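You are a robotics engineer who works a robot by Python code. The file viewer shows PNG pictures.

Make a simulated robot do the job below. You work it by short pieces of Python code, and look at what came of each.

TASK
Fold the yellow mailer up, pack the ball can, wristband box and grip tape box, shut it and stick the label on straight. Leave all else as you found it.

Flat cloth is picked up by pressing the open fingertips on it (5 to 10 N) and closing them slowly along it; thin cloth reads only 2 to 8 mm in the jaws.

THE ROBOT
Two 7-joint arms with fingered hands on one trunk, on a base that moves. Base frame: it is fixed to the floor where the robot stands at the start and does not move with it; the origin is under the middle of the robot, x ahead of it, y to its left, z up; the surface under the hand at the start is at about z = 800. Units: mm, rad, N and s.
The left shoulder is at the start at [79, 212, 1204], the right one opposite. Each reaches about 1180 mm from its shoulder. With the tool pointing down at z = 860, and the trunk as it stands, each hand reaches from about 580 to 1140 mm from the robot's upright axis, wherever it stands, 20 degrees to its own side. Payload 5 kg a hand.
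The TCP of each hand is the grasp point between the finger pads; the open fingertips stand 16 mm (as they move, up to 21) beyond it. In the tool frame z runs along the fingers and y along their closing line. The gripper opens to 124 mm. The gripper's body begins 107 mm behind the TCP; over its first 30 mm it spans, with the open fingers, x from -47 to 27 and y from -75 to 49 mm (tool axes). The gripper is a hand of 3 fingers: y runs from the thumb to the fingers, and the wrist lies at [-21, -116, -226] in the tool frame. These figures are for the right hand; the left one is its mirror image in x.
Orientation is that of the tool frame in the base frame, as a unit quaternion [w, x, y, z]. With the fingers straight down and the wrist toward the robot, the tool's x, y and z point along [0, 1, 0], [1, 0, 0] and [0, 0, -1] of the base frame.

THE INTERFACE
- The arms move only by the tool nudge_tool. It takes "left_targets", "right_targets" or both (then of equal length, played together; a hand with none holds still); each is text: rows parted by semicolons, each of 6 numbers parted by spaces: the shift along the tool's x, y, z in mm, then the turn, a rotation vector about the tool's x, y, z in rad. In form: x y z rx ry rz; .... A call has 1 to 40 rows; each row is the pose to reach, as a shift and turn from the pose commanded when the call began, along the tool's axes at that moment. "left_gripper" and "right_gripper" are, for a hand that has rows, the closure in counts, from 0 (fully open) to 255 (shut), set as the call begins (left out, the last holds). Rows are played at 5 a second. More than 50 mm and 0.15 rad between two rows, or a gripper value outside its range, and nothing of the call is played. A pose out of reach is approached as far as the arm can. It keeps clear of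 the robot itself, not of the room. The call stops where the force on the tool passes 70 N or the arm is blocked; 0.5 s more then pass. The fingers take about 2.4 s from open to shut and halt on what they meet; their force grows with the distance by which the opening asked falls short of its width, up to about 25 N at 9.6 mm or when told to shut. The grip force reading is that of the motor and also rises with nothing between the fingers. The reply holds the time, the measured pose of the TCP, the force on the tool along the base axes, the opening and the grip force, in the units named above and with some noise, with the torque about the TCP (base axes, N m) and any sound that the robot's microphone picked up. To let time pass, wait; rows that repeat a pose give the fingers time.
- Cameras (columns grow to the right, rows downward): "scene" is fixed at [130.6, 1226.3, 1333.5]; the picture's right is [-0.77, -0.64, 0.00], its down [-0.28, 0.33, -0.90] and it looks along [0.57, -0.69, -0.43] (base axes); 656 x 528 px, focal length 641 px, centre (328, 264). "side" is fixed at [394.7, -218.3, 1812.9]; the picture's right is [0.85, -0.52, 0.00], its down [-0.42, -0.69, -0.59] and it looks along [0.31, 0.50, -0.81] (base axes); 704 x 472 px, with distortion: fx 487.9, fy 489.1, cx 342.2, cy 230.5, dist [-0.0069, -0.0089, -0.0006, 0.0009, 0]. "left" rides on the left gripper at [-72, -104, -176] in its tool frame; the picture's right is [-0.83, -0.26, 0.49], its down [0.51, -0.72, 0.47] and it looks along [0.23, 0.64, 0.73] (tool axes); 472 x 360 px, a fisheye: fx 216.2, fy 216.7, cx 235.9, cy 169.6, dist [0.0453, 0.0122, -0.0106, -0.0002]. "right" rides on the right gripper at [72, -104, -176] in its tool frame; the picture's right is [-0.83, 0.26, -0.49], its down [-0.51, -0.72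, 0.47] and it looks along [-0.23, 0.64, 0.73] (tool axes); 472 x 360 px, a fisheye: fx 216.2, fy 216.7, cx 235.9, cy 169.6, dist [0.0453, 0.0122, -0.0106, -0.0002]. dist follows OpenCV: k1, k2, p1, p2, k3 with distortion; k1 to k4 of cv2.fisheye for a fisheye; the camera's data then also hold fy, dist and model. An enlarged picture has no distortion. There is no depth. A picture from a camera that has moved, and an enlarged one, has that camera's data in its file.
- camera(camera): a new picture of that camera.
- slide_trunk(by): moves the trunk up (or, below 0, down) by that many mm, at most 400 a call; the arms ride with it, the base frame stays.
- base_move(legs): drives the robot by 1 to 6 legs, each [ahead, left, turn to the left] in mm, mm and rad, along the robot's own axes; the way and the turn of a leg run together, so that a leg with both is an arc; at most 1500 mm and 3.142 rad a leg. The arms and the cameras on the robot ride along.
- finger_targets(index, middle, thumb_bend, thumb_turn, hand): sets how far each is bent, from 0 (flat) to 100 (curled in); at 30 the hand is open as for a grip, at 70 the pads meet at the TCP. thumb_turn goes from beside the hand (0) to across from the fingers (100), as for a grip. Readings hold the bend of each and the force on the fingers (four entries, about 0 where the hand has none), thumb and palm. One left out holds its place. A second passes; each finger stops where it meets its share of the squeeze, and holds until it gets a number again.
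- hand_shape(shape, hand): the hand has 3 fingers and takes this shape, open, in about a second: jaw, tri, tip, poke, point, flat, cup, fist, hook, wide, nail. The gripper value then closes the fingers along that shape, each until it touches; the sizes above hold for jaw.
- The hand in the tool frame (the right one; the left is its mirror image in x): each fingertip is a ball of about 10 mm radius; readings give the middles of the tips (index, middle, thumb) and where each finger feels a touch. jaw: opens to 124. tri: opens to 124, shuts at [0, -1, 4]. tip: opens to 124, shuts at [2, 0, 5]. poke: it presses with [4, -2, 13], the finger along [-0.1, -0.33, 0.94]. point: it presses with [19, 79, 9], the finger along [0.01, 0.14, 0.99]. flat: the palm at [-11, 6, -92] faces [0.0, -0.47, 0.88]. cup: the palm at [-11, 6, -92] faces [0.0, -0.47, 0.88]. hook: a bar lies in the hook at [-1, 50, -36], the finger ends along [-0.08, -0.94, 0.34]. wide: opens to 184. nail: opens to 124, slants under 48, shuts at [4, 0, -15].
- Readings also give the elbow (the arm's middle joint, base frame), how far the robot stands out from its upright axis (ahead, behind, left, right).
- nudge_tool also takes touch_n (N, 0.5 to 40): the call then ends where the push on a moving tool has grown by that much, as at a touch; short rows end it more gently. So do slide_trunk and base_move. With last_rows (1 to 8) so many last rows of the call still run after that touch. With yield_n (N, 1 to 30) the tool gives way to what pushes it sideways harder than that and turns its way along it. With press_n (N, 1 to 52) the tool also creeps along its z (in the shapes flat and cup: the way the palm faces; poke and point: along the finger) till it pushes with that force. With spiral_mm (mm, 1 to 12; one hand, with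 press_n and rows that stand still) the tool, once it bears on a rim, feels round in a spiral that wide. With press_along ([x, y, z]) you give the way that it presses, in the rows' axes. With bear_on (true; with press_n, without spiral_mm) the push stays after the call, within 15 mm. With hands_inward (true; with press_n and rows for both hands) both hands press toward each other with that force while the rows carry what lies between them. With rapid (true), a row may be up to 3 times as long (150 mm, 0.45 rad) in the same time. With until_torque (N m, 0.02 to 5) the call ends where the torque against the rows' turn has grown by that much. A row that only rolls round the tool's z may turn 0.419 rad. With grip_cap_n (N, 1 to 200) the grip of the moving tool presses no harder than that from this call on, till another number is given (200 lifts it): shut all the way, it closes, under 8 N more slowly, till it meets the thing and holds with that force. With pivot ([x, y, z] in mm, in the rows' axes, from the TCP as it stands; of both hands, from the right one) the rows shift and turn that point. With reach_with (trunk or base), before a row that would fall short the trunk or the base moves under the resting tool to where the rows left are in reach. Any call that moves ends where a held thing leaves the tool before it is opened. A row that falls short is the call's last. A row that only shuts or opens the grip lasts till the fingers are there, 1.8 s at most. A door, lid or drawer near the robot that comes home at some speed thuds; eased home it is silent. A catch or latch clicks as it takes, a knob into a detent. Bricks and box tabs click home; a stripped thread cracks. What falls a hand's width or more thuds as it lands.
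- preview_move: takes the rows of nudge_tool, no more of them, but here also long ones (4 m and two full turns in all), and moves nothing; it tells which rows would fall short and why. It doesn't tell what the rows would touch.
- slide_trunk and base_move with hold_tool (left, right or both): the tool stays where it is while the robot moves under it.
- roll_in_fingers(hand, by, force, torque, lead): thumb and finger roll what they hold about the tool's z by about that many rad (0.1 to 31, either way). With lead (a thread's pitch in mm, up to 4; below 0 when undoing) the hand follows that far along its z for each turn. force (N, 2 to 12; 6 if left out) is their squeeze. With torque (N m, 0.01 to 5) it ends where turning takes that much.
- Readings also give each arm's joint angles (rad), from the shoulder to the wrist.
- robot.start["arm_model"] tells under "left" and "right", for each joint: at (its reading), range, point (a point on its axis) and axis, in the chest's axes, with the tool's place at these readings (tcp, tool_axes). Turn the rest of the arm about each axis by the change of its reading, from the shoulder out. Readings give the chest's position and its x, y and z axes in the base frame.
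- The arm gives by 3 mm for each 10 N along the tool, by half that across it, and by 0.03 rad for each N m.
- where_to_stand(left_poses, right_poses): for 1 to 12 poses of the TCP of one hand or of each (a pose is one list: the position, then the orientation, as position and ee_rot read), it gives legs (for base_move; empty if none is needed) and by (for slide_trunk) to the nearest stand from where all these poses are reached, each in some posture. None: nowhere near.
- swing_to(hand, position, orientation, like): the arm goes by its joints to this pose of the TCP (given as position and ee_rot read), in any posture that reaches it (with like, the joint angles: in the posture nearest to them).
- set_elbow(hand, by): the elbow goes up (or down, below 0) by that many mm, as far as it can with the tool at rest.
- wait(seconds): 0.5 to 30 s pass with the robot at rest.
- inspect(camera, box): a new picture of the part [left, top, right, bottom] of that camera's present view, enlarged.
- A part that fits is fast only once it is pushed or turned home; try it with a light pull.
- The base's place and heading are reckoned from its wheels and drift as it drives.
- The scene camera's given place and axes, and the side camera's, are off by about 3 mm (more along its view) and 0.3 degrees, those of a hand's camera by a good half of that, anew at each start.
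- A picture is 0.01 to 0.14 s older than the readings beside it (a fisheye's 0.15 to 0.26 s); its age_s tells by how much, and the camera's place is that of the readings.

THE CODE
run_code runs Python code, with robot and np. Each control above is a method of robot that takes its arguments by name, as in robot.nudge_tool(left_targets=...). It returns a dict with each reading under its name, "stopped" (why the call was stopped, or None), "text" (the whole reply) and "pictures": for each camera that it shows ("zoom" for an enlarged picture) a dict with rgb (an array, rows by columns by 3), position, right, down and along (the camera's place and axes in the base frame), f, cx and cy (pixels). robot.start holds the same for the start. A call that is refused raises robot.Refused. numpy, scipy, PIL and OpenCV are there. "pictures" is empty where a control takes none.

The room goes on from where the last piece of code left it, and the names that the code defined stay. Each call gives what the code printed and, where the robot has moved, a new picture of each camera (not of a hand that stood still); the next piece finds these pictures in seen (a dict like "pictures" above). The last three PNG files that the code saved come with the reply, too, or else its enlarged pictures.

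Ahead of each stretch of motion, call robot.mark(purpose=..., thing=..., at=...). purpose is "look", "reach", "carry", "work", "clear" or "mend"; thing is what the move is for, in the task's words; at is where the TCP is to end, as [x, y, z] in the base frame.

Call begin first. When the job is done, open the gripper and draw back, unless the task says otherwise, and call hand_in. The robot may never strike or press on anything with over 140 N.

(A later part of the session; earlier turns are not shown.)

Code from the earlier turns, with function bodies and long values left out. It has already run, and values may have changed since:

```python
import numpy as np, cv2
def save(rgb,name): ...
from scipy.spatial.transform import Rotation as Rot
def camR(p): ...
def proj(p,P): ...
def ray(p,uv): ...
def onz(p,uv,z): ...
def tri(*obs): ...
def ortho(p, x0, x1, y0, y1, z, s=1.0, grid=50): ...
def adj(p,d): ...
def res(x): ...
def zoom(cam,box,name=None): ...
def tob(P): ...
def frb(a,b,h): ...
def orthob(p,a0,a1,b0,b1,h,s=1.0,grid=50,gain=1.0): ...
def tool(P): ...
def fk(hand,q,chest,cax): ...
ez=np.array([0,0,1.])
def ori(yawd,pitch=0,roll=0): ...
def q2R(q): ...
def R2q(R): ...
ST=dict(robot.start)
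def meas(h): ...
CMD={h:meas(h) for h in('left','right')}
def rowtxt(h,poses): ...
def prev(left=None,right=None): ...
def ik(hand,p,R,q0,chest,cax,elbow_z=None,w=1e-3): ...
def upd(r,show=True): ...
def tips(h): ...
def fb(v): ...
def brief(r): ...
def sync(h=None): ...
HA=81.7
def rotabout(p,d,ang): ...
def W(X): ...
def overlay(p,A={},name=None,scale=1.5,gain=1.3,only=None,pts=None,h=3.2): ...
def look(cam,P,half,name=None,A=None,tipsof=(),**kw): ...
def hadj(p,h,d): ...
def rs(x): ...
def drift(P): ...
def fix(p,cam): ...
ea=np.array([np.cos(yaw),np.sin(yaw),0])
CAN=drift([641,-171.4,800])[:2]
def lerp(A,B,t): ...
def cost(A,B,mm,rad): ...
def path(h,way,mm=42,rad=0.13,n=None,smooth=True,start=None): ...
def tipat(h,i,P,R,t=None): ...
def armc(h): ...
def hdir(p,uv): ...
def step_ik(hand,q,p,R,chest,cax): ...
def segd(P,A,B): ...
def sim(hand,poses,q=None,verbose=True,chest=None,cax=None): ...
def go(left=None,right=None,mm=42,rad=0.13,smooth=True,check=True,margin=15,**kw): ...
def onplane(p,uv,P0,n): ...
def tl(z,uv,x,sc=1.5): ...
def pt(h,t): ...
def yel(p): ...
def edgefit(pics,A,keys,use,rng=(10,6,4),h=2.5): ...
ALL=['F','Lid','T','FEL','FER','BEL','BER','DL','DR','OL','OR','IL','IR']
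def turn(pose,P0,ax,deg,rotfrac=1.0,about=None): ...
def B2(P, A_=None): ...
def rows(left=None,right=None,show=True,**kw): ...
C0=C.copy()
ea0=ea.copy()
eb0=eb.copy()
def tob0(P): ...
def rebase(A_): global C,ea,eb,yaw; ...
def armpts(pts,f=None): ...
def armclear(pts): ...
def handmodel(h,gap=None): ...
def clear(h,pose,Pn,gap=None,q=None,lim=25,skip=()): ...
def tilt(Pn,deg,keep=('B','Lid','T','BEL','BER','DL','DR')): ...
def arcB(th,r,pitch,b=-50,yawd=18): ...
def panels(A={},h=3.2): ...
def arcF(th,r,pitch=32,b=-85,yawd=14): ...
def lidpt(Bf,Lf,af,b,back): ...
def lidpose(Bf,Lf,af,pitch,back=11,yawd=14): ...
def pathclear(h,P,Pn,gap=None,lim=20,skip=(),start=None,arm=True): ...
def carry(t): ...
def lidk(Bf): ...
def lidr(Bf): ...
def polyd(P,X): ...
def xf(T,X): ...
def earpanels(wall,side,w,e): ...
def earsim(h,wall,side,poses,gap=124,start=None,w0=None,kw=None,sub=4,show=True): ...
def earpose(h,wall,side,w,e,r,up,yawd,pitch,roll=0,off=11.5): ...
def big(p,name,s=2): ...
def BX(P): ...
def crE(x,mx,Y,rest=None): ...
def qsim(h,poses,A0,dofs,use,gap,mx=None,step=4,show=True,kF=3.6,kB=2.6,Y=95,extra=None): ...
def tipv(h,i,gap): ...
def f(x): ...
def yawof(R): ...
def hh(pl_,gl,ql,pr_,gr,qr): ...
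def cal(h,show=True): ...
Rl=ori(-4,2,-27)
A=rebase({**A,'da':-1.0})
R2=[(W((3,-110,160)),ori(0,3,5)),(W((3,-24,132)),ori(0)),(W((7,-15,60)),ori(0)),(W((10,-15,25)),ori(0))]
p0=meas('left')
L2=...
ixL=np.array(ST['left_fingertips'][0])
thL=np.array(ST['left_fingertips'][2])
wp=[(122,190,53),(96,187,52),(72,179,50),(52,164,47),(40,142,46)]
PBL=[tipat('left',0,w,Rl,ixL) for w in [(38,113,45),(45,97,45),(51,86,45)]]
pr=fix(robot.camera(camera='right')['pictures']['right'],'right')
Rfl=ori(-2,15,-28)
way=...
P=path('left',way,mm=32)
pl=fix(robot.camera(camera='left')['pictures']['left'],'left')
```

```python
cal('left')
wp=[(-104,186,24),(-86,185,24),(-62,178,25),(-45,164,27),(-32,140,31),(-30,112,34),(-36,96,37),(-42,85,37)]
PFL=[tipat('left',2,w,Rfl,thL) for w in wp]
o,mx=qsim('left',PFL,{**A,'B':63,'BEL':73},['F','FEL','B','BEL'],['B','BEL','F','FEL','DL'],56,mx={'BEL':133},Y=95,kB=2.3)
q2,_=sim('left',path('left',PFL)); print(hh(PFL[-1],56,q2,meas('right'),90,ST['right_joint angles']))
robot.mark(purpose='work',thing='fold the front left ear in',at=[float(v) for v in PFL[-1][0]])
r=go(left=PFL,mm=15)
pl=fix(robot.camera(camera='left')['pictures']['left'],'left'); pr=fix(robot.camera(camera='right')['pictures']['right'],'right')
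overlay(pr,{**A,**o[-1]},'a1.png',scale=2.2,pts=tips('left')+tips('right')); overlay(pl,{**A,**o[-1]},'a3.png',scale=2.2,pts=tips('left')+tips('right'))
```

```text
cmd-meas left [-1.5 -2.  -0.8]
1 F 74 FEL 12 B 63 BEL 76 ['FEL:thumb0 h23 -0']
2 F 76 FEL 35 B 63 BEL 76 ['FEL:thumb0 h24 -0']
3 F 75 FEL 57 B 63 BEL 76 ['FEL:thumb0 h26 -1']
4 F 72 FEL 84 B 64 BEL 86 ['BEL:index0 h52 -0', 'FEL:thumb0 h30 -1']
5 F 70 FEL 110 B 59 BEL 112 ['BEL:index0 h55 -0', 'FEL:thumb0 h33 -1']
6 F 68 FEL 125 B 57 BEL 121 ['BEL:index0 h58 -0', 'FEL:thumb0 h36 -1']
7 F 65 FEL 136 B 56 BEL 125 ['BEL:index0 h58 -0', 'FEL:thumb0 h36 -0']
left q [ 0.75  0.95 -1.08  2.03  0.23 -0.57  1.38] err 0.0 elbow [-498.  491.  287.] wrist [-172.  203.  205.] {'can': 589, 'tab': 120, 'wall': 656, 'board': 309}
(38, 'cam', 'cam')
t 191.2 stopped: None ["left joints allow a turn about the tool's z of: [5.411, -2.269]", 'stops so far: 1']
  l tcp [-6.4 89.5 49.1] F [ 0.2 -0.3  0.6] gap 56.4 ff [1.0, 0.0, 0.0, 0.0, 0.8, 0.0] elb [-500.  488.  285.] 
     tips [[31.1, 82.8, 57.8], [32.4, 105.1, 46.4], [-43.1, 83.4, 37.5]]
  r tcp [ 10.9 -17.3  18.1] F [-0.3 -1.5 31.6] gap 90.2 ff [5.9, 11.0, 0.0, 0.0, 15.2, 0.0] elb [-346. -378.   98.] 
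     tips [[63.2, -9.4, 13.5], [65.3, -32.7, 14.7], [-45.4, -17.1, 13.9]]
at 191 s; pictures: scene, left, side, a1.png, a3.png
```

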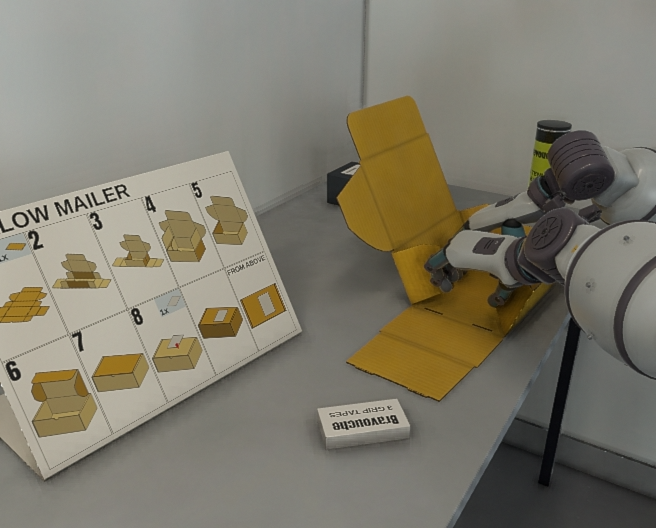

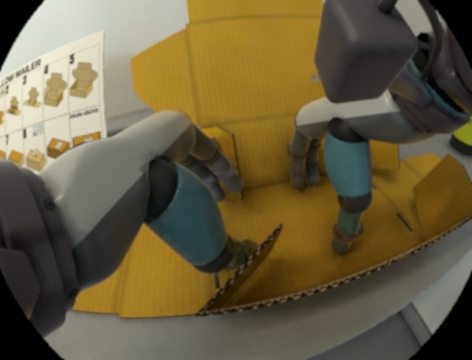

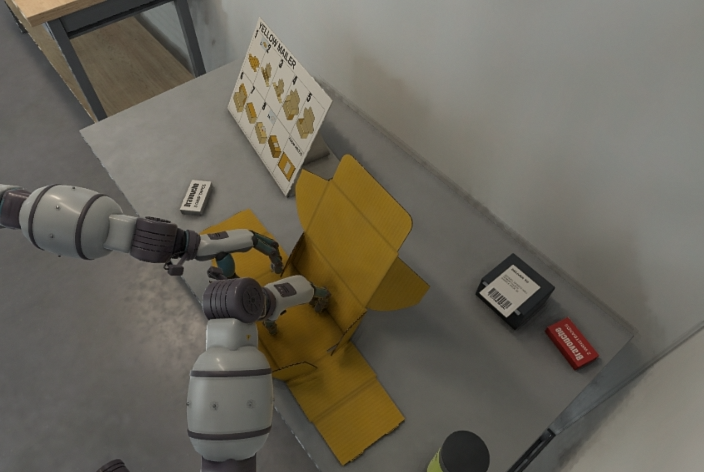

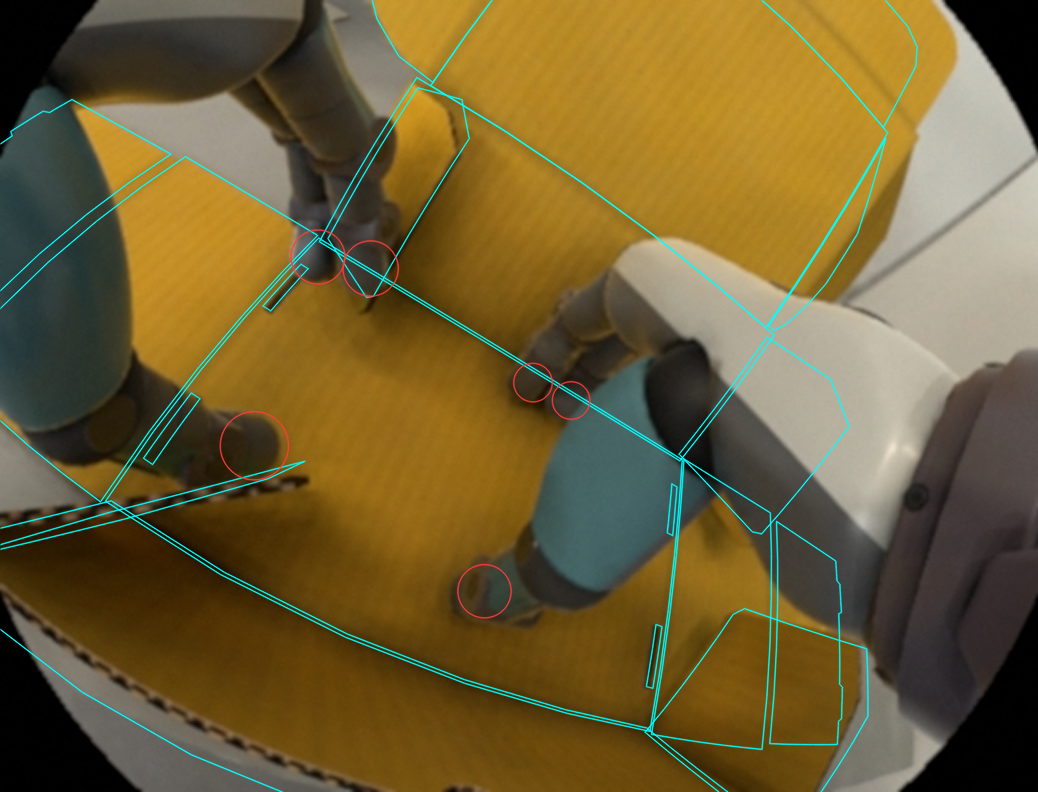

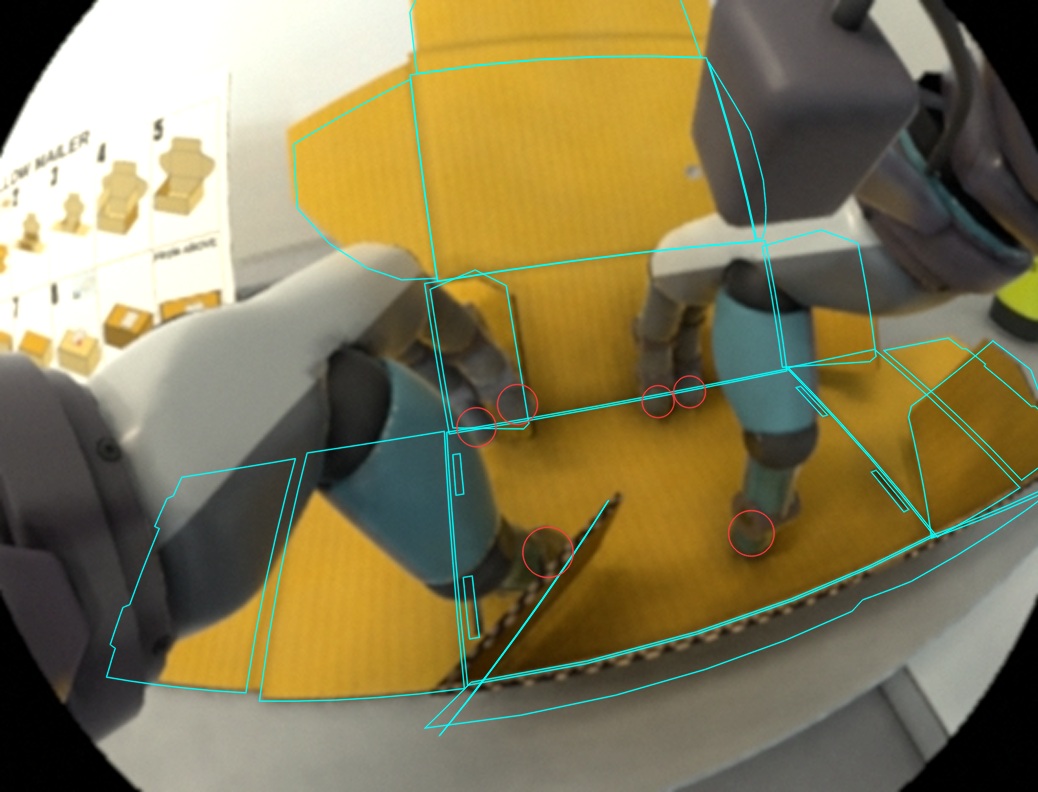

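```python
A.update(B=62,F=71,BEL=72,FEL=73)
print('can',tob(np.r_[CAN,800]).round(0),'robot',tob([-17.9,133.2,800]).round(0))
GT=np.array([drift([x,y,821]) for x,y in[(510.6,770.4),(445.3,689.5),(487.6,655.7),(553,736.7)]]); print('tape',BX(GT).round(0))
W0=lambda a,b,h: C0+a*ea0+b*eb0+h*ez
print('board',tob(W0(173,289,0)).round(0),tob(W0(314,253,265)).round(0),'edge',tob(W0(-198+.105*-300,-300,0)).round(0),tob(W0(-198+.105*300,300,0)).round(0),'wall',tob(W0(-400,-627+854*.122,0)).round(0),tob(W0(0,-627+454*.122,0)).round(0))
An={'yaw':4.,'da':50.,'db':15.}
def WN(X): return W(B2(X,An))
def oN(y,p=0,r=0): return ori(y+An['yaw'],p,r)
def tN(X,R,t): return (WN(X)-R@t,R)
def chain(h,way,q=None,start=None,lab=''):
    st=start or CMD[h]
    for w in way:
        P=path(h,[w],start=st); q,wo=sim(h,P,q=q,verbose=False); pp,RR,pts,ax=fk(h,q,ST['chest position'],ST['chest axes'])
        print(lab,'tcp',tob(w[0]).round(0),'q',q.round(2),'err %.0f'%np.linalg.norm(pp-w[0]),'elb',tob(pts[3]).round(0),wo); st=w
    return q
thO=tipv('right',2,124)
up=(W((10,-60,170)),ori(0))
for y,p in((0,50),(20,45),(40,45)):
    print('thumb under',y,p)
    chain('right',[up,tN((-100,-280,60),oN(y,p),thO),tN((-70,-280,18),oN(y,p),thO),tN((-66,-235,105),oN(y,p),thO),tN((-66,-122,150),oN(y,p),thO)])
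print('roll'); ix7=tipv('right',0,68)
chain('right',[up,(W((60,-260,230)),oN(30)),tN((0,-290,95),oN(45,15,15),ix7),tN((0,-200,160),oN(70,15,5),ix7),tN((0,-100,175),oN(90,15),ix7),tN((0,-55,110),oN(90,15),ix7),tN((0,-108,30),oN(90,0),tipv('right',0,10))])
print('wide')
for rl in(-55,-70):
    chain('left',[(W((-60,150,170)),ori(0,10,-20)),(WN((5,200,70)),oN(0,0,rl)),(WN((0,112,40)),oN(0,0,rl))])
```

```text
can [  67. -455.    0.] robot [-572. -118.    0.]
tape [[ -9. 492.  21.]
 [-79. 415.  21.]
 [-39. 379.  21.]
 [ 31. 456.  21.]]
board [181. 302.   0.] [326. 293. 265.] edge [-104. -352.    0.] [-155.  249.    0.] wall [-230. -603.    0.] [ 172. -576.    0.]
thumb under 0 50
 tcp [ 10. -60. 170.] q [ 0.62  0.25 -0.57  2.19 -0.04 -1.9   0.75] err 0 elb [-289. -376.  120.] {'can': 238, 'tab': 138, 'wall': 166, 'board': 440}
 tcp [  13. -268.  118.] q [-0.1   0.68 -0.33  2.26 -0.96 -0.77  1.42] err 0 elb [-542. -623.  178.] {'can': 208, 'tab': 142, 'wall': -60, 'board': 526}
 tcp [  43. -266.   76.] q [-0.04  0.63 -0.35  2.13 -1.03 -0.7   1.49] err 0 elb [-530. -601.  159.] {'can': 184, 'tab': 92, 'wall': -50, 'board': 656}
 tcp [  44. -221.  163.] q [ 0.07  0.64 -0.42  2.29 -0.81 -0.87  1.23] err 0 elb [-485. -593.  153.] {'can': 193, 'tab': 120, 'wall': -40, 'board': 636}
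 tcp [  36. -108.  208.] q [ 0.25  0.43 -0.6   2.3  -0.82 -1.05  1.01] err 0 elb [-437. -491.  103.] {'can': 242, 'tab': 188, 'wall': -5, 'board': 565}
thumb under 20 45
 tcp [ 10. -60. 170.] q [ 0.62  0.25 -0.57  2.19 -0.04 -1.9   0.75] err 0 elb [-289. -376.  120.] {'can': 238, 'tab': 138, 'wall': 166, 'board': 440}
 tcp [  14. -252.  114.] q [-0.14  0.71 -0.14  2.23 -0.37 -0.35  0.96] err 0 elb [-549. -640.  193.] {'can': 161, 'tab': 146, 'wall': -80, 'board': 528}
 tcp [  44. -250.   72.] q [-0.07  0.66 -0.18  2.1  -0.4  -0.27  0.95] err 0 elb [-534. -616.  171.] {'can': 135, 'tab': 100, 'wall': -66, 'board': 684}
 tcp [  44. -204.  159.] q [ 0.05  0.74 -0.28  2.27 -0.3  -0.52  0.92] err 0 elb [-477. -634.  186.] {'can': 143, 'tab': 129, 'wall': -76, 'board': 661}
 tcp [ 37. -92. 204.] q [ 0.27  0.58 -0.5   2.32 -0.32 -0.79  0.8 ] err 0 elb [-416. -552.  136.] {'can': 192, 'tab': 193, 'wall': -55, 'board': 584}
thumb under 40 45
 tcp [ 10. -60. 170.] q [ 0.62  0.25 -0.57  2.19 -0.04 -1.9   0.75] err 0 elb [-289. -376.  120.] {'can': 238, 'tab': 138, 'wall': 166, 'board': 440}
 tcp [   4. -238.  114.] q [-0.07  0.96 -0.23  2.14  0.2  -0.02  0.57] err 0 elb [-481. -710.  270.] {'can': 116, 'tab': 141, 'wall': -152, 'board': 523}
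 tcp [  34. -236.   72.] q [ 0.04  0.93 -0.34  2.    0.19  0.04  0.56] err 0 elb [-457. -694.  251.] {'can': 89, 'tab': 93, 'wall': -144, 'board': 703}
 tcp [  35. -191.  159.] q [ 0.13  0.95 -0.34  2.17  0.22 -0.18  0.59] err 0 elb [-429. -694.  257.] {'can': 96, 'tab': 122, 'wall': -139, 'board': 677}
 tcp [ 27. -78. 204.] q [ 0.34  0.76 -0.5   2.26  0.17 -0.48  0.54] err 0 elb [-380. -616.  190.] {'can': 137, 'tab': 190, 'wall': -118, 'board': 594}
roll
 tcp [ 10. -60. 170.] q [ 0.62  0.25 -0.57  2.19 -0.04 -1.9   0.75] err 0 elb [-289. -376.  120.] {'can': 238, 'tab': 138, 'wall': 166, 'board': 440}
 tcp [  60. -260.  230.] q [ 0.56  0.64 -0.11  2.19  0.79 -1.63  0.13] err 0 elb [-299. -567.  190.] {'can': 140, 'tab': 165, 'wall': -21, 'board': 522}
 tcp [  47. -312.   85.] q [ 0.21  0.6   0.14  1.91  1.28 -1.2  -0.47] err 0 elb [-431. -583.  152.] {'can': -8, 'tab': 153, 'wall': -33, 'board': 682}
 tcp [  60. -229.  152.] q [ 0.48  0.63 -0.08  1.89  1.38 -1.37 -0.69] err 0 elb [-328. -569.  176.] {'can': 4, 'tab': 161, 'wall': -29, 'board': 654}
 tcp [  69. -128.  167.] q [ 0.7   0.53 -0.29  1.78  1.43 -1.49 -0.89] err 0 elb [-249. -505.  184.] {'can': 38, 'tab': 175, 'wall': -4, 'board': 543}
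 tcp [ 66. -83. 102.] q [ 0.67  0.46 -0.36  1.71  1.35 -1.41 -0.95] err 0 elb [-261. -475.  162.] {'can': 41, 'tab': 148, 'wall': 53, 'board': 494}
 tcp [  68. -107.   34.] q [ 0.7   0.48 -0.48  1.67  1.15 -1.45 -0.91] err 0 elb [-252. -480.  170.] {'can': 48, 'tab': 137, 'wall': 63, 'board': 471}
wide
 tcp [-60. 150. 170.] q [ 0.94  1.19 -1.09  2.3   0.53 -0.8   1.26] err 0 elb [-527.  549.  396.] {'can': 603, 'tab': 168, 'wall': 666, 'board': 353}
 tcp [ 41. 215.  70.] q [ 0.87  1.03 -1.06  1.62  2.17 -0.41 -0.07] err 0 elb [-489.  516.  332.] {'can': 670, 'tab': 114, 'wall': 580, 'board': 245}
 tcp [ 42. 127.  40.] q [ 0.96  0.95 -1.26  1.67  2.   -0.23  0.12] err 0 elb [-452.  500.  321.] {'can': 666, 'tab': 84, 'wall': 582, 'board': 222}
 tcp [-60. 150. 170.] q [ 0.94  1.19 -1.09  2.3   0.53 -0.8   1.26] err 0 elb [-527.  549.  396.] {'can': 603, 'tab': 168, 'wall': 666, 'board': 353}
 tcp [ 41. 215.  70.] q [ 0.67  0.91 -0.81  1.49  2.47 -0.59 -0.31] err 0 elb [-505.  482.  270.] {'can': 669, 'tab': 69, 'wall': 580, 'board': 230}
 tcp [ 42. 127.  40.] q [ 0.67  0.83 -0.89  1.54  2.4  -0.45 -0.29] err 0 elb [-490.  456.  242.] {'can': 683, 'tab': 39, 'wall': 582, 'board': 204}
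at 191 s; pictures: none, as the robot has not moved
```

```python
def chain2(h,way,q=None,start=None,chest=None,cax=None):
    st=start or CMD[h]; out=[]; chest=chest if chest is not None else ST['chest position']; cax=cax if cax is not None else ST['chest axes']
    q=np.array(ST[h+'_joint angles'] if q is None else q)
    for w in way:
        wo={}
        for p,R in path(h,[w],start=st):
            q,e,pts=step_ik(h,q,p,R,chest,cax)
            for k,v in armclear(pts).items(): wo[k]=min(wo.get(k,999),v)
        out.append('(%d,%d,%d|w%d c%d t%d e%d j4 %.1f)'%(*tob(pts[3]),wo['wall'],wo.get('can',999),wo['tab'],e,q[3])); st=w
    return q,' '.join(out)
def moved(ahead,left,turn_):
    x,y,hd=ST['robot x, y, heading']; Rz=Rot.from_rotvec([0,0,turn_]).as_matrix(); o=np.array([x,y,0]); d=ahead*np.array([np.cos(hd),np.sin(hd),0])+left*np.array([-np.sin(hd),np.cos(hd),0])
    return list(o+d+Rz@(np.array(ST['chest position'])-o)),(np.array(ST['chest axes'])@Rz.T).tolist()
An={'yaw':4.,'da':70.,'db':15.}
for mv in((0,0,0),(-100,0,0),(-60,100,0),(0,0,-.2),(-80,60,-0.1)):
    ch,cx=moved(*mv); print('base',mv)
    for y,p,rl in((0,45,0),(-20,40,0),(-15,40,15)):
        print('  ',(y,p,rl),chain2('right',[CMD['right'],up,tN((-100,-280,60),oN(y,p,rl),thO),tN((-70,-280,18),oN(y,p,rl),thO),tN((-66,-235,105),oN(y,p,rl),thO),tN((-66,-122,150),oN(y,p,rl),thO)],chest=ch,cax=cx)[1])
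    print('   roll',chain2('right',[CMD['right'],up,(W((70,-260,200)),oN(0,10)),tN((0,-300,95),oN(0,10,30),ix7),tN((0,-200,160),oN(20,10,20),ix7),tN((0,-100,175),oN(60,10,5),ix7),tN((0,-55,110),oN(90,15),ix7),tN((0,-108,30),oN(90,0),tipv('right',0,10))],chest=ch,cax=cx)[1])
```

```text
base (0, 0, 0)
   (0, 45, 0) (-348,-380,95|w170 c265 t120 e0 j4 2.0) (-288,-376,120|w166 c238 t138 e0 j4 2.2) (-515,-617,171|w-57 c183 t145 e0 j4 2.2) (-505,-595,153|w-46 c161 t99 e0 j4 2.1) (-455,-587,151|w-36 c170 t128 e0 j4 2.3) (-404,-484,106|w0 c225 t181 e0 j4 2.3)
   (-20, 40, 0) (-348,-380,95|w170 c265 t120 e0 j4 2.0) (-288,-376,120|w166 c238 t138 e0 j4 2.2) (-461,-587,150|w-30 c206 t155 e0 j4 2.2) (-451,-573,142|w-23 c186 t111 e0 j4 2.1) (-411,-537,128|w-7 c198 t140 e0 j4 2.2) (-364,-425,99|w51 c240 t170 e0 j4 2.2)
   (-15, 40, 15) (-348,-380,95|w170 c265 t120 e0 j4 2.0) (-288,-376,120|w166 c238 t138 e0 j4 2.2) (-537,-575,142|w-13 c182 t147 e0 j4 2.2) (-523,-557,130|w-4 c160 t101 e0 j4 2.1) (-479,-538,120|w6 c170 t130 e0 j4 2.3) (-432,-434,85|w51 c225 t179 e0 j4 2.3)
   roll (-348,-380,95|w170 c265 t120 e0 j4 2.0) (-288,-376,120|w166 c238 t138 e0 j4 2.2) (-344,-550,156|w-1 c161 t168 e0 j4 2.3) (-498,-571,138|w-11 c57 t169 e0 j4 2.1) (-390,-591,167|w-39 c67 t181 e0 j4 2.2) (-265,-570,213|w-46 c82 t201 e0 j4 2.0) (-227,-514,205|w-19 c27 t170 e0 j4 1.7) (-215,-510,213|w26 c27 t156 e0 j4 1.6)
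base (-100, 0, 0)
   (0, 45, 0) (-383,-362,118|w190 c282 t135 e0 j4 1.7) (-332,-371,149|w178 c257 t155 e0 j4 1.9) (-541,-584,138|w-22 c183 t145 e0 j4 2.1) (-532,-559,125|w-10 c161 t99 e0 j4 1.9) (-484,-553,133|w0 c170 t128 e0 j4 2.1) (-439,-460,110|w32 c225 t183 e0 j4 2.1)
   (-20, 40, 0) (-383,-362,118|w190 c282 t135 e0 j4 1.7) (-332,-371,149|w178 c257 t155 e0 j4 1.9) (-492,-557,133|w2 c206 t155 e0 j4 2.0) (-482,-541,128|w9 c186 t111 e0 j4 1.9) (-443,-510,126|w24 c198 t140 e0 j4 2.0) (-401,-411,115|w77 c252 t179 e0 j4 2.0)
   (-15, 40, 15) (-383,-362,118|w190 c282 t135 e0 j4 1.7) (-332,-371,149|w178 c257 t155 e0 j4 1.9) (-555,-545,115|w18 c182 t147 e0 j4 2.1) (-542,-526,108|w26 c160 t101 e0 j4 1.9) (-500,-508,108|w39 c170 t130 e0 j4 2.1) (-459,-414,93|w80 c225 t182 e0 j4 2.1)
   roll (-383,-362,118|w190 c282 t135 e0 j4 1.7) (-332,-371,149|w178 c257 t155 e0 j4 1.9) (-373,-531,170|w20 c171 t214 e0 j4 2.0) (-502,-555,129|w4 c57 t167 e0 j4 1.9) (-409,-561,166|w-8 c67 t180 e0 j4 1.9) (-304,-528,220|w-9 c98 t204 e0 j4 1.7) (-265,-462,226|w27 c53 t179 e0 j4 1.3) (-256,-458,234|w81 c54 t166 e0 j4 1.3)
base (-60, 100, 0)
   (0, 45, 0) (-399,-347,117|w206 c292 t137 e0 j4 1.9) (-344,-362,149|w188 c263 t158 e0 j4 2.1) (-595,-505,152|w45 c183 t145 e0 j4 2.1) (-578,-477,133|w74 c161 t99 e0 j4 2.0) (-534,-495,147|w67 c170 t128 e0 j4 2.1) (-485,-418,114|w88 c225 t192 e0 j4 2.2)
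   (-20, 40, 0) (-399,-347,117|w206 c292 t137 e0 j4 1.9) (-344,-362,149|w188 c263 t158 e0 j4 2.1) (-544,-501,150|w61 c206 t155 e0 j4 2.1) (-530,-481,139|w71 c186 t111 e0 j4 2.0) (-490,-465,136|w83 c198 t140 e0 j4 2.1) (-440,-375,109|w120 c259 t186 e0 j4 2.1)
   (-15, 40, 15) (-399,-347,117|w206 c292 t137 e0 j4 1.9) (-344,-362,149|w188 c263 t158 e0 j4 2.1) (-601,-466,127|w78 c182 t147 e0 j4 2.1) (-584,-442,114|w111 c160 t101 e0 j4 2.0) (-544,-446,117|w117 c170 t130 e0 j4 2.1) (-500,-364,91|w141 c225 t189 e0 j4 2.2)
   roll (-399,-347,117|w206 c292 t137 e0 j4 1.9) (-344,-362,149|w188 c263 t158 e0 j4 2.1) (-407,-509,194|w44 c184 t222 e0 j4 2.1) (-521,-508,158|w43 c57 t176 e0 j4 1.9) (-439,-526,194|w29 c67 t190 e0 j4 1.9) (-330,-494,232|w27 c109 t219 e0 j4 1.8) (-282,-426,224|w64 c65 t178 e0 j4 1.4) (-275,-425,230|w117 c67 t165 e0 j4 1.4)
base (0, 0, -0.2)
   (0, 45, 0) (-375,-360,97|w192 c280 t127 e0 j4 1.9) (-317,-360,123|w187 c253 t144 e0 j4 2.1) (-543,-582,139|w-19 c183 t145 e0 j4 2.2) (-533,-559,125|w-8 c161 t99 e0 j4 2.0) (-483,-553,126|w0 c170 t128 e0 j4 2.2) (-435,-456,96|w34 c225 t180 e0 j4 2.2)
   (-20, 40, 0) (-375,-360,97|w192 c280 t127 e0 j4 1.9) (-317,-360,123|w187 c253 t144 e0 j4 2.1) (-493,-554,125|w4 c206 t155 e0 j4 2.2) (-481,-541,120|w10 c186 t111 e0 j4 2.0) (-440,-506,112|w26 c198 t140 e0 j4 2.2) (-394,-404,95|w81 c252 t174 e0 j4 2.1)
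   (-15, 40, 15) (-375,-360,97|w192 c280 t127 e0 j4 1.9) (-317,-360,123|w187 c253 t144 e0 j4 2.1) (-558,-539,115|w24 c182 t147 e0 j4 2.2) (-545,-521,106|w32 c160 t101 e0 j4 2.0) (-501,-503,101|w44 c170 t130 e0 j4 2.2) (-459,-405,79|w87 c225 t179 e0 j4 2.2)
   roll (-375,-360,97|w192 c280 t127 e0 j4 1.9) (-317,-360,123|w187 c253 t144 e0 j4 2.1) (-361,-520,145|w30 c166 t189 e0 j4 2.2) (-502,-541,118|w18 c57 t164 e0 j4 2.0) (-403,-553,145|w0 c67 t177 e0 j4 2.1) (-287,-535,197|w-5 c88 t194 e0 j4 1.9) (-247,-482,201|w17 c40 t168 e0 j4 1.5) (-237,-482,210|w58 c41 t155 e0 j4 1.5)
base (-80, 60, -0.1)
   (0, 45, 0) (-405,-341,117|w213 c296 t138 e0 j4 1.8) (-352,-354,149|w196 c269 t159 e0 j4 2.0) (-581,-526,134|w34 c183 t145 e0 j4 2.0) (-568,-498,120|w52 c161 t99 e0 j4 1.9) (-523,-505,131|w56 c170 t128 e0 j4 2.0) (-478,-421,107|w80 c225 t188 e0 j4 2.1)
   (-20, 40, 0) (-405,-341,117|w213 c296 t138 e0 j4 1.8) (-352,-354,149|w196 c269 t159 e0 j4 2.0) (-534,-510,131|w52 c206 t155 e0 j4 2.0) (-521,-492,125|w60 c186 t111 e0 j4 1.9) (-482,-469,124|w74 c198 t140 e0 j4 2.0) (-437,-378,109|w117 c259 t183 e0 j4 2.0)
   (-15, 40, 15) (-405,-341,117|w213 c296 t138 e0 j4 1.8) (-352,-354,149|w196 c269 t159 e0 j4 2.0) (-589,-486,112|w71 c182 t147 e0 j4 2.0) (-574,-464,104|w90 c160 t101 e0 j4 1.9) (-534,-457,106|w100 c170 t130 e0 j4 2.1) (-494,-371,89|w131 c225 t186 e0 j4 2.1)
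   roll (-405,-341,117|w213 c296 t138 e0 j4 1.8) (-352,-354,149|w196 c269 t159 e0 j4 2.0) (-400,-502,177|w51 c181 t222 e0 j4 2.0) (-515,-514,138|w45 c57 t170 e0 j4 1.9) (-432,-522,172|w32 c67 t184 e0 j4 1.9) (-328,-490,221|w31 c107 t210 e0 j4 1.7) (-283,-425,228|w67 c66 t180 e0 j4 1.3) (-276,-423,235|w119 c68 t166 e0 j4 1.3)
at 191 s; pictures: none, as the robot has not moved
```

```python
cal('left');cal('right')
An={'yaw':4.,'da':40.,'db':0.}
t45=tipv('left',2,45); t124=tipv('left',2,124); iL=tipv('left',0,68)
def showq(h,way,**kw):
    st=kw.get('start') or CMD[h]; q=np.array(kw.get('q',ST[h+'_joint angles']))
    for w in way:
        wo={}; em=0
        for p,R in path(h,[w],start=st):
            q,e,pts=step_ik(h,q,p,R,ST['chest position'],ST['chest axes']); em=max(em,e)
            for k,v in armclear(pts).items(): wo[k]=min(wo.get(k,999),v)
        print('  ',tob(w[0]).round(0),q.round(2),'e%.0f'%em,'elb',tob(pts[3]).round(0),wo); st=w
    return q
out=tipat('left',2,(-36,190,60),Rfl,thL)
for y in(-50,-75):
    print('yaw',y); An={'yaw':4.,'da':40.,'db':0.}
    way=[out,tN((-30,350,45),oN(y,48),t45),tN((-10,312,14),oN(y,48),t45),tN((-10,270,112),oN(y,35),t124),tN((-10,120,175),oN(y,20),t124)]
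    An={'yaw':4.,'da':40.,'db':120.}
    way+=[(WN((0,10,140)),oN(y)),(WN((0,10,18)),oN(y)),(WN((0,100,150)),oN(-80)),tN((0,300,100),oN(-85,30),iL),tN((0,200,165),oN(-90,25),iL),tN((0,55,110),oN(-90,15),iL),tN((0,108,30),oN(-90,0),tipv('left',0,10))]
    showq('left',way)
print('right')
An={'yaw':0.,'da':0.,'db':0.}
way=[(W((0,-25,125)),ori(0)),(W((-112,-40,125)),ori(0,15)),(W((-104,-40,68)),ori(0,19))]
An={'yaw':4.,'da':40.,'db':120.}
way+=[(WN((-98,-40,68)),oN(0,12)),(WN((-100,-40,130)),oN(0,12)),(WN((-30,-190,130)),oN(0,0,35)),(WN((5,-170,60)),oN(0,0,62)),(WN((0,-112,45)),oN(0,0,62))]
q=showq('right',way)
```

```text
cmd-meas left [ 0.8  0.9 -0.3]
cmd-meas right [ -0.6   0.7 -16. ]
yaw -50
   [  1. 195.  72.] [ 0.85  1.12 -1.13  1.98  0.44 -0.39  1.29] e0 elb [-522.  535.  359.] {'can': 623, 'tab': 140, 'wall': 656, 'board': 318}
   [ -1. 334.  72.] [ 0.81  1.15 -1.12  1.47  0.11  0.77  0.9 ] e0 elb [-536.  539.  364.] {'can': 713, 'tab': 78, 'wall': 638, 'board': 317}
   [ 21. 297.  41.] [ 0.82  1.06 -1.13  1.43  0.09  0.73  0.88] e0 elb [-512.  522.  334.] {'can': 823, 'tab': 47, 'wall': 618, 'board': 285}
   [ 51. 228. 157.] [ 1.29  1.16 -1.49  1.76 -0.25  0.34  1.41] e0 elb [-476.  551.  436.] {'can': 752, 'tab': 90, 'wall': 581, 'board': 283}
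   [ 68.  71. 203.] [ 2.12  0.78 -2.35  1.95 -0.36 -0.07  1.97] e0 elb [-305.  478.  626.] {'can': 583, 'tab': 238, 'wall': 554, 'board': 289}
   [ 39. 130. 140.] [ 2.32  0.54 -2.54  1.9  -0.24  0.02  2.06] e136 elb [-253.  396.  722.] {'can': 549, 'tab': 297, 'wall': 526, 'board': 301}
   [ 39. 130.  18.] [ 2.03  0.55 -2.54  1.74 -0.25 -0.05  1.94] e115 elb [-221.  405.  602.] {'can': 545, 'tab': 183, 'wall': 522, 'board': 235}
   [ 33. 220. 150.] [ 2.15  0.77 -2.46  1.65 -0.49  0.63  1.68] e43 elb [-305.  476.  636.] {'can': 587, 'tab': 203, 'wall': 488, 'board': 230}
   [ 22. 460.  81.] [ 1.56  0.83 -2.06  0.69 -0.02  1.57  0.96] e0 elb [-326.  487.  440.] {'can': 744, 'tab': 155, 'wall': 481, 'board': 246}
   [ 32. 362. 150.] [ 1.8   0.92 -2.13  1.13 -0.17  1.31  1.11] e0 elb [-346.  512.  519.] {'can': 823, 'tab': 183, 'wall': 459, 'board': 252}
   [ 42. 219. 102.] [ 1.85  0.81 -2.21  1.42 -0.29  0.9   1.27] e0 elb [-305.  487.  536.] {'can': 724, 'tab': 214, 'wall': 458, 'board': 195}
   [ 40. 243.  34.] [ 1.89  0.71 -2.36  1.41 -0.45  0.75  1.38] e0 elb [-270.  459.  546.] {'can': 702, 'tab': 173, 'wall': 458, 'board': 171}
yaw -75
   [  1. 195.  72.] [ 0.85  1.12 -1.13  1.98  0.44 -0.39  1.29] e0 elb [-522.  535.  359.] {'can': 623, 'tab': 140, 'wall': 656, 'board': 318}
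   [ -8. 329.  72.] [ 1.32  1.01 -1.74  1.16  0.1   1.27  0.92] e0 elb [-419.  524.  404.] {'can': 713, 'tab': 78, 'wall': 566, 'board': 297}
   [ 14. 293.  41.] [ 1.29  0.93 -1.73  1.11  0.12  1.24  0.89] e0 elb [-392.  504.  381.] {'can': 823, 'tab': 47, 'wall': 546, 'board': 248}
   [ 30. 215. 157.] [ 1.6   1.04 -1.85  1.55 -0.12  0.83  1.22] e0 elb [-404.  536.  478.] {'can': 765, 'tab': 90, 'wall': 530, 'board': 247}
   [ 43.  56. 203.] [ 1.96  0.82 -2.14  1.8  -0.38  0.42  1.7 ] e0 elb [-306.  486.  576.] {'can': 589, 'tab': 238, 'wall': 517, 'board': 252}
   [ 39. 130. 140.] [ 2.15  0.65 -2.47  1.74 -0.52  0.43  1.89] e0 elb [-262.  438.  647.] {'can': 595, 'tab': 279, 'wall': 498, 'board': 249}
   [ 39. 130.  18.] [ 1.9   0.62 -2.4   1.6  -0.53  0.37  1.77] e0 elb [-238.  429.  552.] {'can': 591, 'tab': 157, 'wall': 498, 'board': 196}
   [ 33. 220. 150.] [ 2.13  0.79 -2.41  1.65 -0.54  0.65  1.72] e0 elb [-309.  482.  627.] {'can': 614, 'tab': 190, 'wall': 488, 'board': 204}
   [ 22. 460.  81.] [ 1.55  0.84 -2.02  0.69 -0.05  1.57  0.97] e0 elb [-328.  488.  437.] {'can': 744, 'tab': 155, 'wall': 481, 'board': 246}
   [ 32. 362. 150.] [ 1.77  0.92 -2.09  1.13 -0.19  1.31  1.13] e0 elb [-349.  514.  513.] {'can': 823, 'tab': 183, 'wall': 459, 'board': 252}
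   [ 42. 219. 102.] [ 1.83  0.82 -2.17  1.42 -0.33  0.91  1.29] e0 elb [-308.  489.  529.] {'can': 724, 'tab': 214, 'wall': 458, 'board': 195}
   [ 40. 243.  34.] [ 1.87  0.73 -2.33  1.41 -0.49  0.76  1.41] e0 elb [-274.  463.  540.] {'can': 702, 'tab': 173, 'wall': 458, 'board': 171}
right
   [  0. -25. 125.] [ 0.58  0.21 -0.64  2.12 -0.11 -1.82  0.8 ] e0 elb [-311. -362.  108.] {'can': 262, 'tab': 132, 'wall': 172, 'board': 432}
   [-112.  -40.  125.] [ 0.38  0.33 -0.88  2.38 -0.51 -1.75  0.94] e0 elb [-398. -427.   90.] {'can': 286, 'tab': 183, 'wall': 127, 'board': 502}
   [-104.  -40.   68.] [ 0.32  0.38 -0.92  2.28 -0.6  -1.58  1.06] e0 elb [-420. -456.   94.] {'can': 344, 'tab': 198, 'wall': 98, 'board': 553}
   [-55.  73.  68.] [ 0.5   0.16 -0.91  2.05 -0.44 -1.61  0.95] e0 elb [-358. -339.   89.] {'can': 340, 'tab': 160, 'wall': 137, 'board': 448}
   [-57.  73. 130.] [ 0.55  0.12 -0.89  2.13 -0.41 -1.74  0.88] e0 elb [-337. -317.   95.] {'can': 327, 'tab': 172, 'wall': 221, 'board': 460}
   [ 23. -72. 130.] [ 0.36  0.41 -0.3   2.17  0.48 -1.24  0.88] e0 elb [-388. -482.  109.] {'can': 170, 'tab': 162, 'wall': 71, 'board': 481}
   [ 57. -49.  60.] [ 0.26  0.39 -0.25  1.86  0.99 -0.69  0.62] e0 elb [-430. -479.   99.] {'can': 123, 'tab': 62, 'wall': 73, 'board': 531}
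   [48.  8. 45.] [ 0.28  0.29 -0.3   1.82  0.86 -0.68  0.65] e0 elb [-432. -433.   85.] {'can': 150, 'tab': 49, 'wall': 99, 'board': 480}
at 191 s; pictures: scene, side
```

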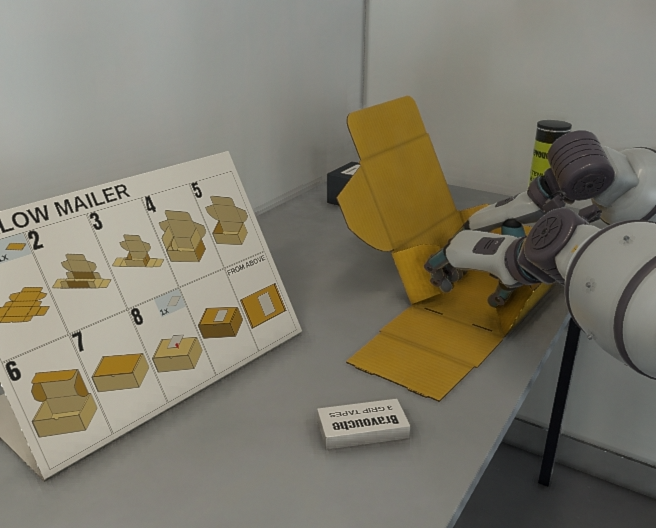

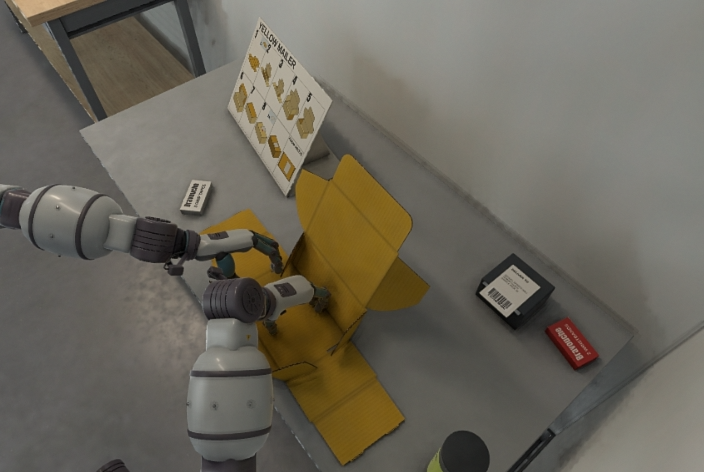

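```python
way=[tipat('left',2,(-35,128,39),Rfl,thL),tipat('left',2,(-36,188,50),Rfl,thL),tipat('left',2,(-36,235,60),ori(-18,24,-24),thL)]
robot.mark(purpose='clear',thing='left ears of the yellow mailer',at=[float(v) for v in way[-1][0]])
r=go(left=way,mm=30)
def pics():
    return fix(robot.camera(camera='left')['pictures']['left'],'left'),fix(robot.camera(camera='right')['pictures']['right'],'right')
pl,pr=pics(); z2=look('side',(0,30,80),330)
A3=edgefit([pl,pr,z2],A,['B','F','Lid','yaw','da','db'],ALL)
overlay(pr,A3,'a1.png',scale=2.2,pts=tips('left')+tips('right'));overlay(pl,A3,'a3.png',scale=2.2,pts=tips('left')+tips('right')); overlay(z2,A3,'a2.png',scale=1.5)
```

```text
t 193.0 stopped: None ["left joints allow a turn about the tool's z of: [5.236, -2.793]", 'stops so far: 1']
  l tcp [ -0.5 230.7  78.4] F [-0.2  0.4  1. ] gap 57.1 ff [0.0, 0.1, 0.0, 0.0, 0.0, 0.0] elb [-514.  554.  410.] 
     tips [[33.2, 216.1, 91.8], [40.5, 238.1, 82.3], [-35.4, 234.2, 61.5]]
  r tcp [ 11.  -17.3  18.1] F [-0.7 -2.1 32.1] gap 90.2 ff [6.2, 10.9, 0.2, 0.0, 14.4, 0.0] elb [-347. -380.   95.] 
     tips [[63.3, -9.4, 13.5], [65.4, -32.7, 14.7], [-45.3, -17.1, 13.9]]
fit {'B': 61.15, 'F': 68.03, 'Lid': -0.7, 'yaw': -0.27, 'da': -0.8, 'db': 0.82} 508 med 0.71
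at 193 s; pictures: scene, left, side, a1.png, a3.png, a2.png
```

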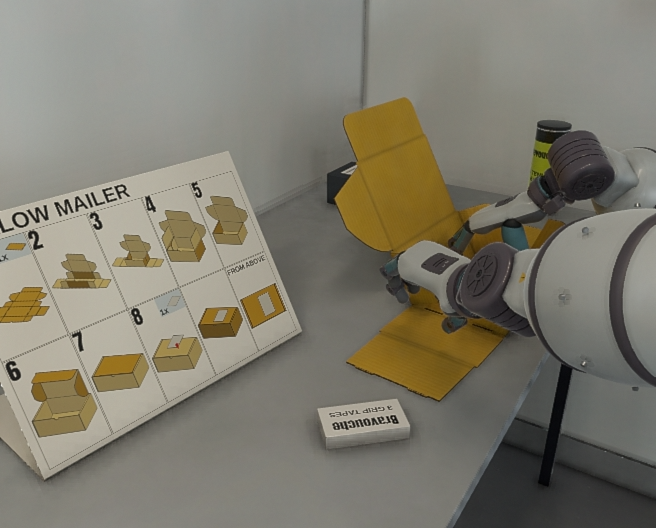

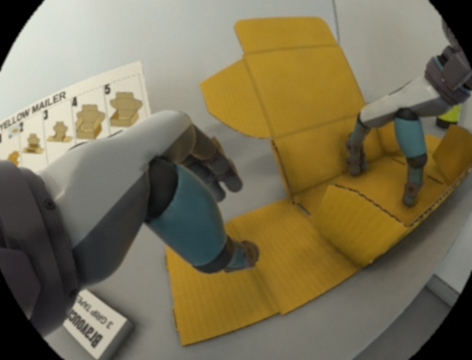

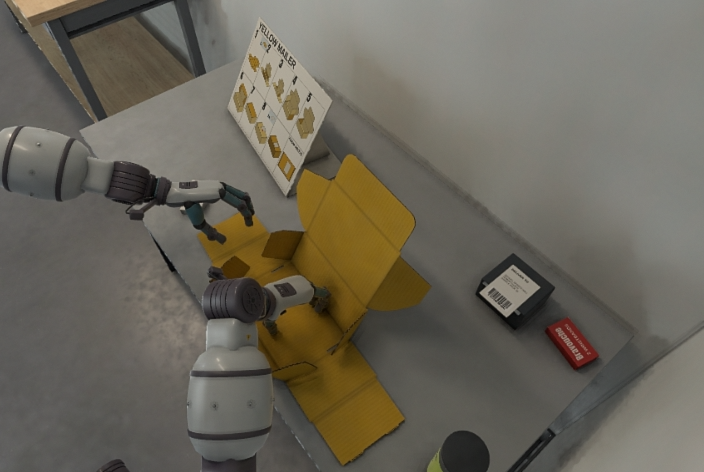

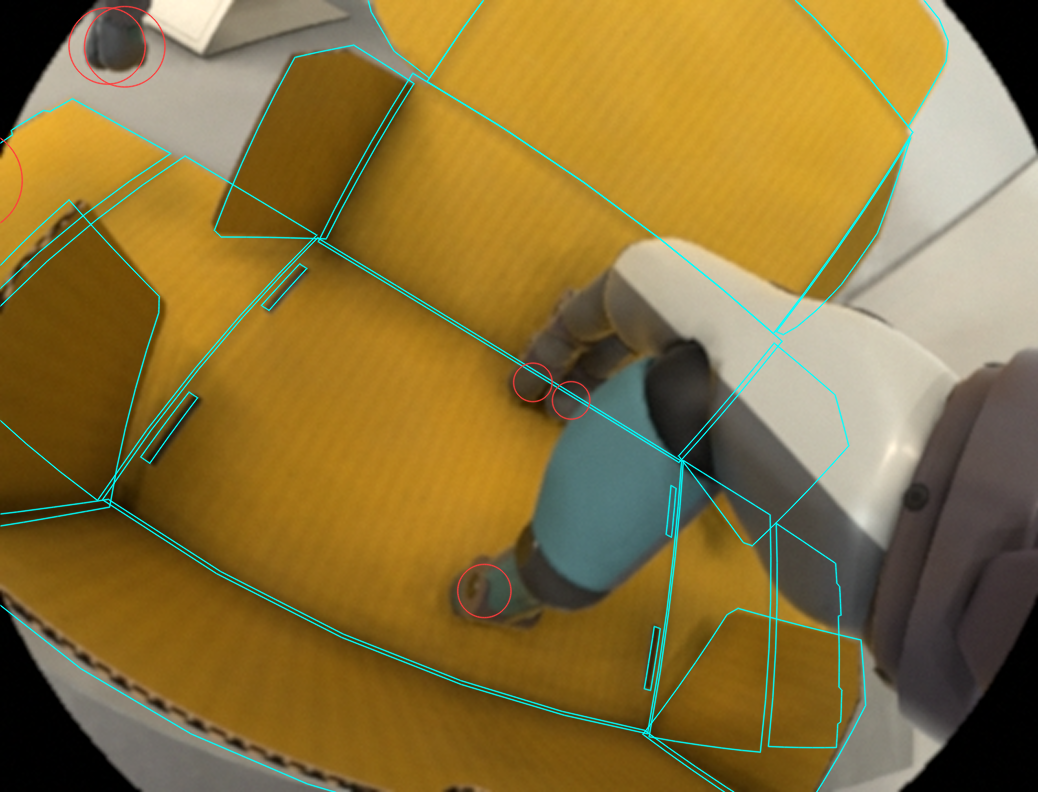

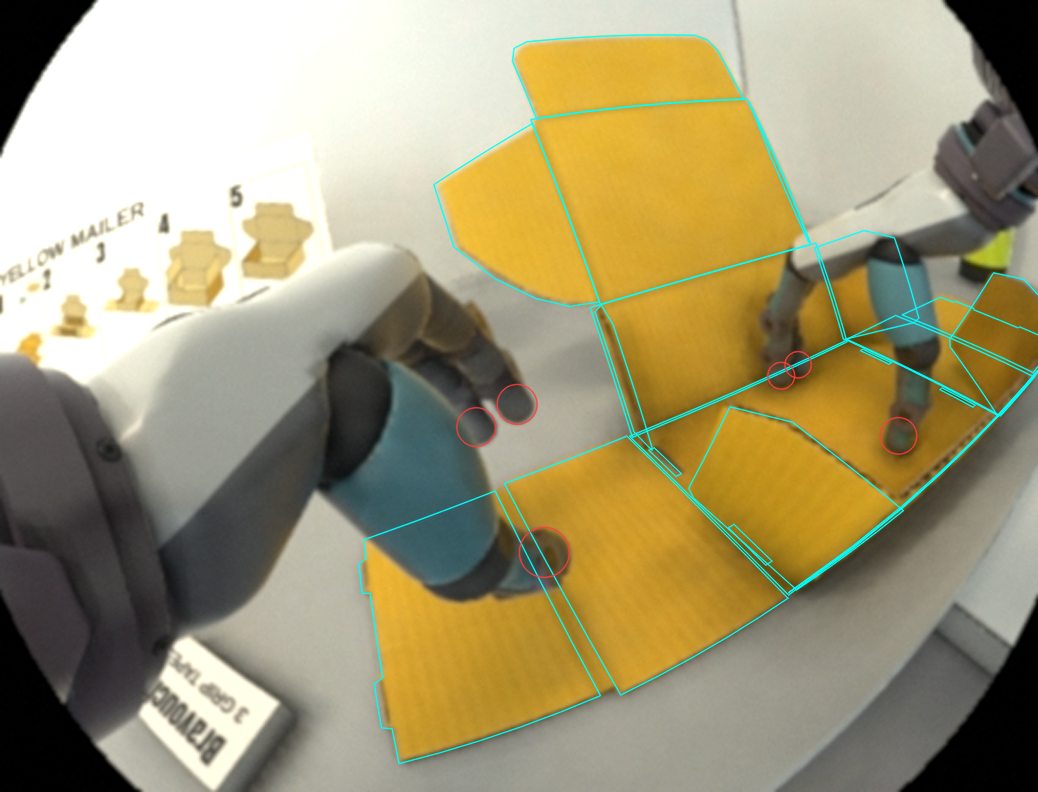

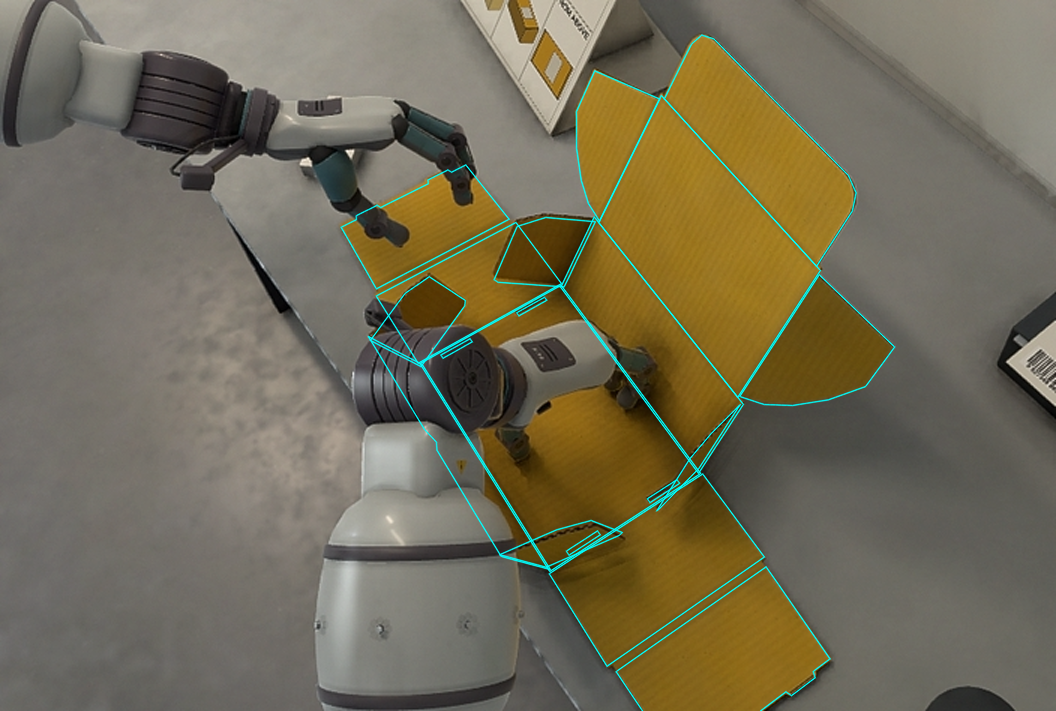

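```python
A.update(B=61.2,F=69.5,Lid=-0.5)
cal('left');cal('right')
def wallpt(F,s,b): return np.array([-HA-s*np.cos(np.radians(F)),b,1.6+s*np.sin(np.radians(F))])
Rp=ori(0,19); p0=meas('right')
RW=[(p0[0]+[0,0,25]-5*ea,p0[1]),(W((-45,-28,128)),ori(0,8)),(W(wallpt(A['F'],132,-40)),Rp),(W(wallpt(A['F'],72,-40)),Rp)]
An={'yaw':4.,'da':40.,'db':-5.}; Ru=oN(-75,48)
LW=[tN((-12,358,42),Ru,t45)]
n=max(len(path('right',RW,mm=34)),len(path('left',LW,mm=34)))
PR=path('right',RW,n=n); PL=path('left',LW,n=n)
print(n,pathclear('right',PR,panels(A),gap=60,lim=16,skip=('base',)),pathclear('left',PL,panels(A),gap=50,lim=20))
sim('right',PR); sim('left',PL)
robot.mark(purpose='reach',thing='front wall of the mailer, and the end of its left side panel',at=[float(v) for v in RW[-1][0]])
r=go(left=LW,right=RW,mm=34,left_gripper=193,right_gripper=150)
pl,pr=pics()
overlay(pr,A,'a1.png',scale=2.2,pts=tips('left')+tips('right'));overlay(pl,A,'a3.png',scale=2.2,pts=tips('left')+tips('right'))
```

```text
cmd-meas left [-0.9  0.5 -0.9]
cmd-meas right [ -0.7   0.7 -16. ]
8 {'B:middle': (16, 1), 'F:thumb': (10, 5)} {}
right q [ 0.31  0.38 -0.92  2.28 -0.61 -1.58  1.05] err 0.0 elbow [-424. -455.   92.] wrist [-290.  -61.  245.] {'can': 267, 'tab': 128, 'wall': 100, 'board': 429}
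left q [ 1.37  0.97 -1.82  1.09  0.16  1.3   0.9 ] err 0.1 elbow [-396.  516.  406.] wrist [-51. 572. 134.] {'can': 766, 'tab': 75, 'wall': 548, 'board': 288}
t 193.9 stopped: stopped in row 3 (right hand): the held thing left the tool; the commanded pose is now the measured one ["left joints allow a turn about the tool's z of: [5.236, -2.967]", "right joints allow a turn about the tool's z of: [1.222, -4.538]", 'stops so far: 1', 'stopped in row 3 (right hand): the held thing left the tool; the commanded pose is now the measured one']
  l tcp [  3.6 246.6  81.1] F [-0.  -0.1  1.1] gap 37.8 ff [0.0, 0.0, 0.0, 0.1, 0.0, 0.0] elb [-498.  556.  438.] 
     tips [[21.0, 233.2, 92.0], [35.1, 251.5, 85.4], [-13.4, 250.3, 71.8]]
  r tcp [  6.5 -18.7  44.6] F [-0.2 -0.1  0.1] gap 50.2 ff [0.0, 0.0, 0.0, 0.1, 0.1, 0.1] elb [-342. -378.   98.] 
     tips [[39.2, -11.0, 41.3], [42.9, -33.3, 40.9], [-21.3, -17.8, 41.8]]
at 194 s; pictures: scene, right, left, side, a1.png, a3.png
```

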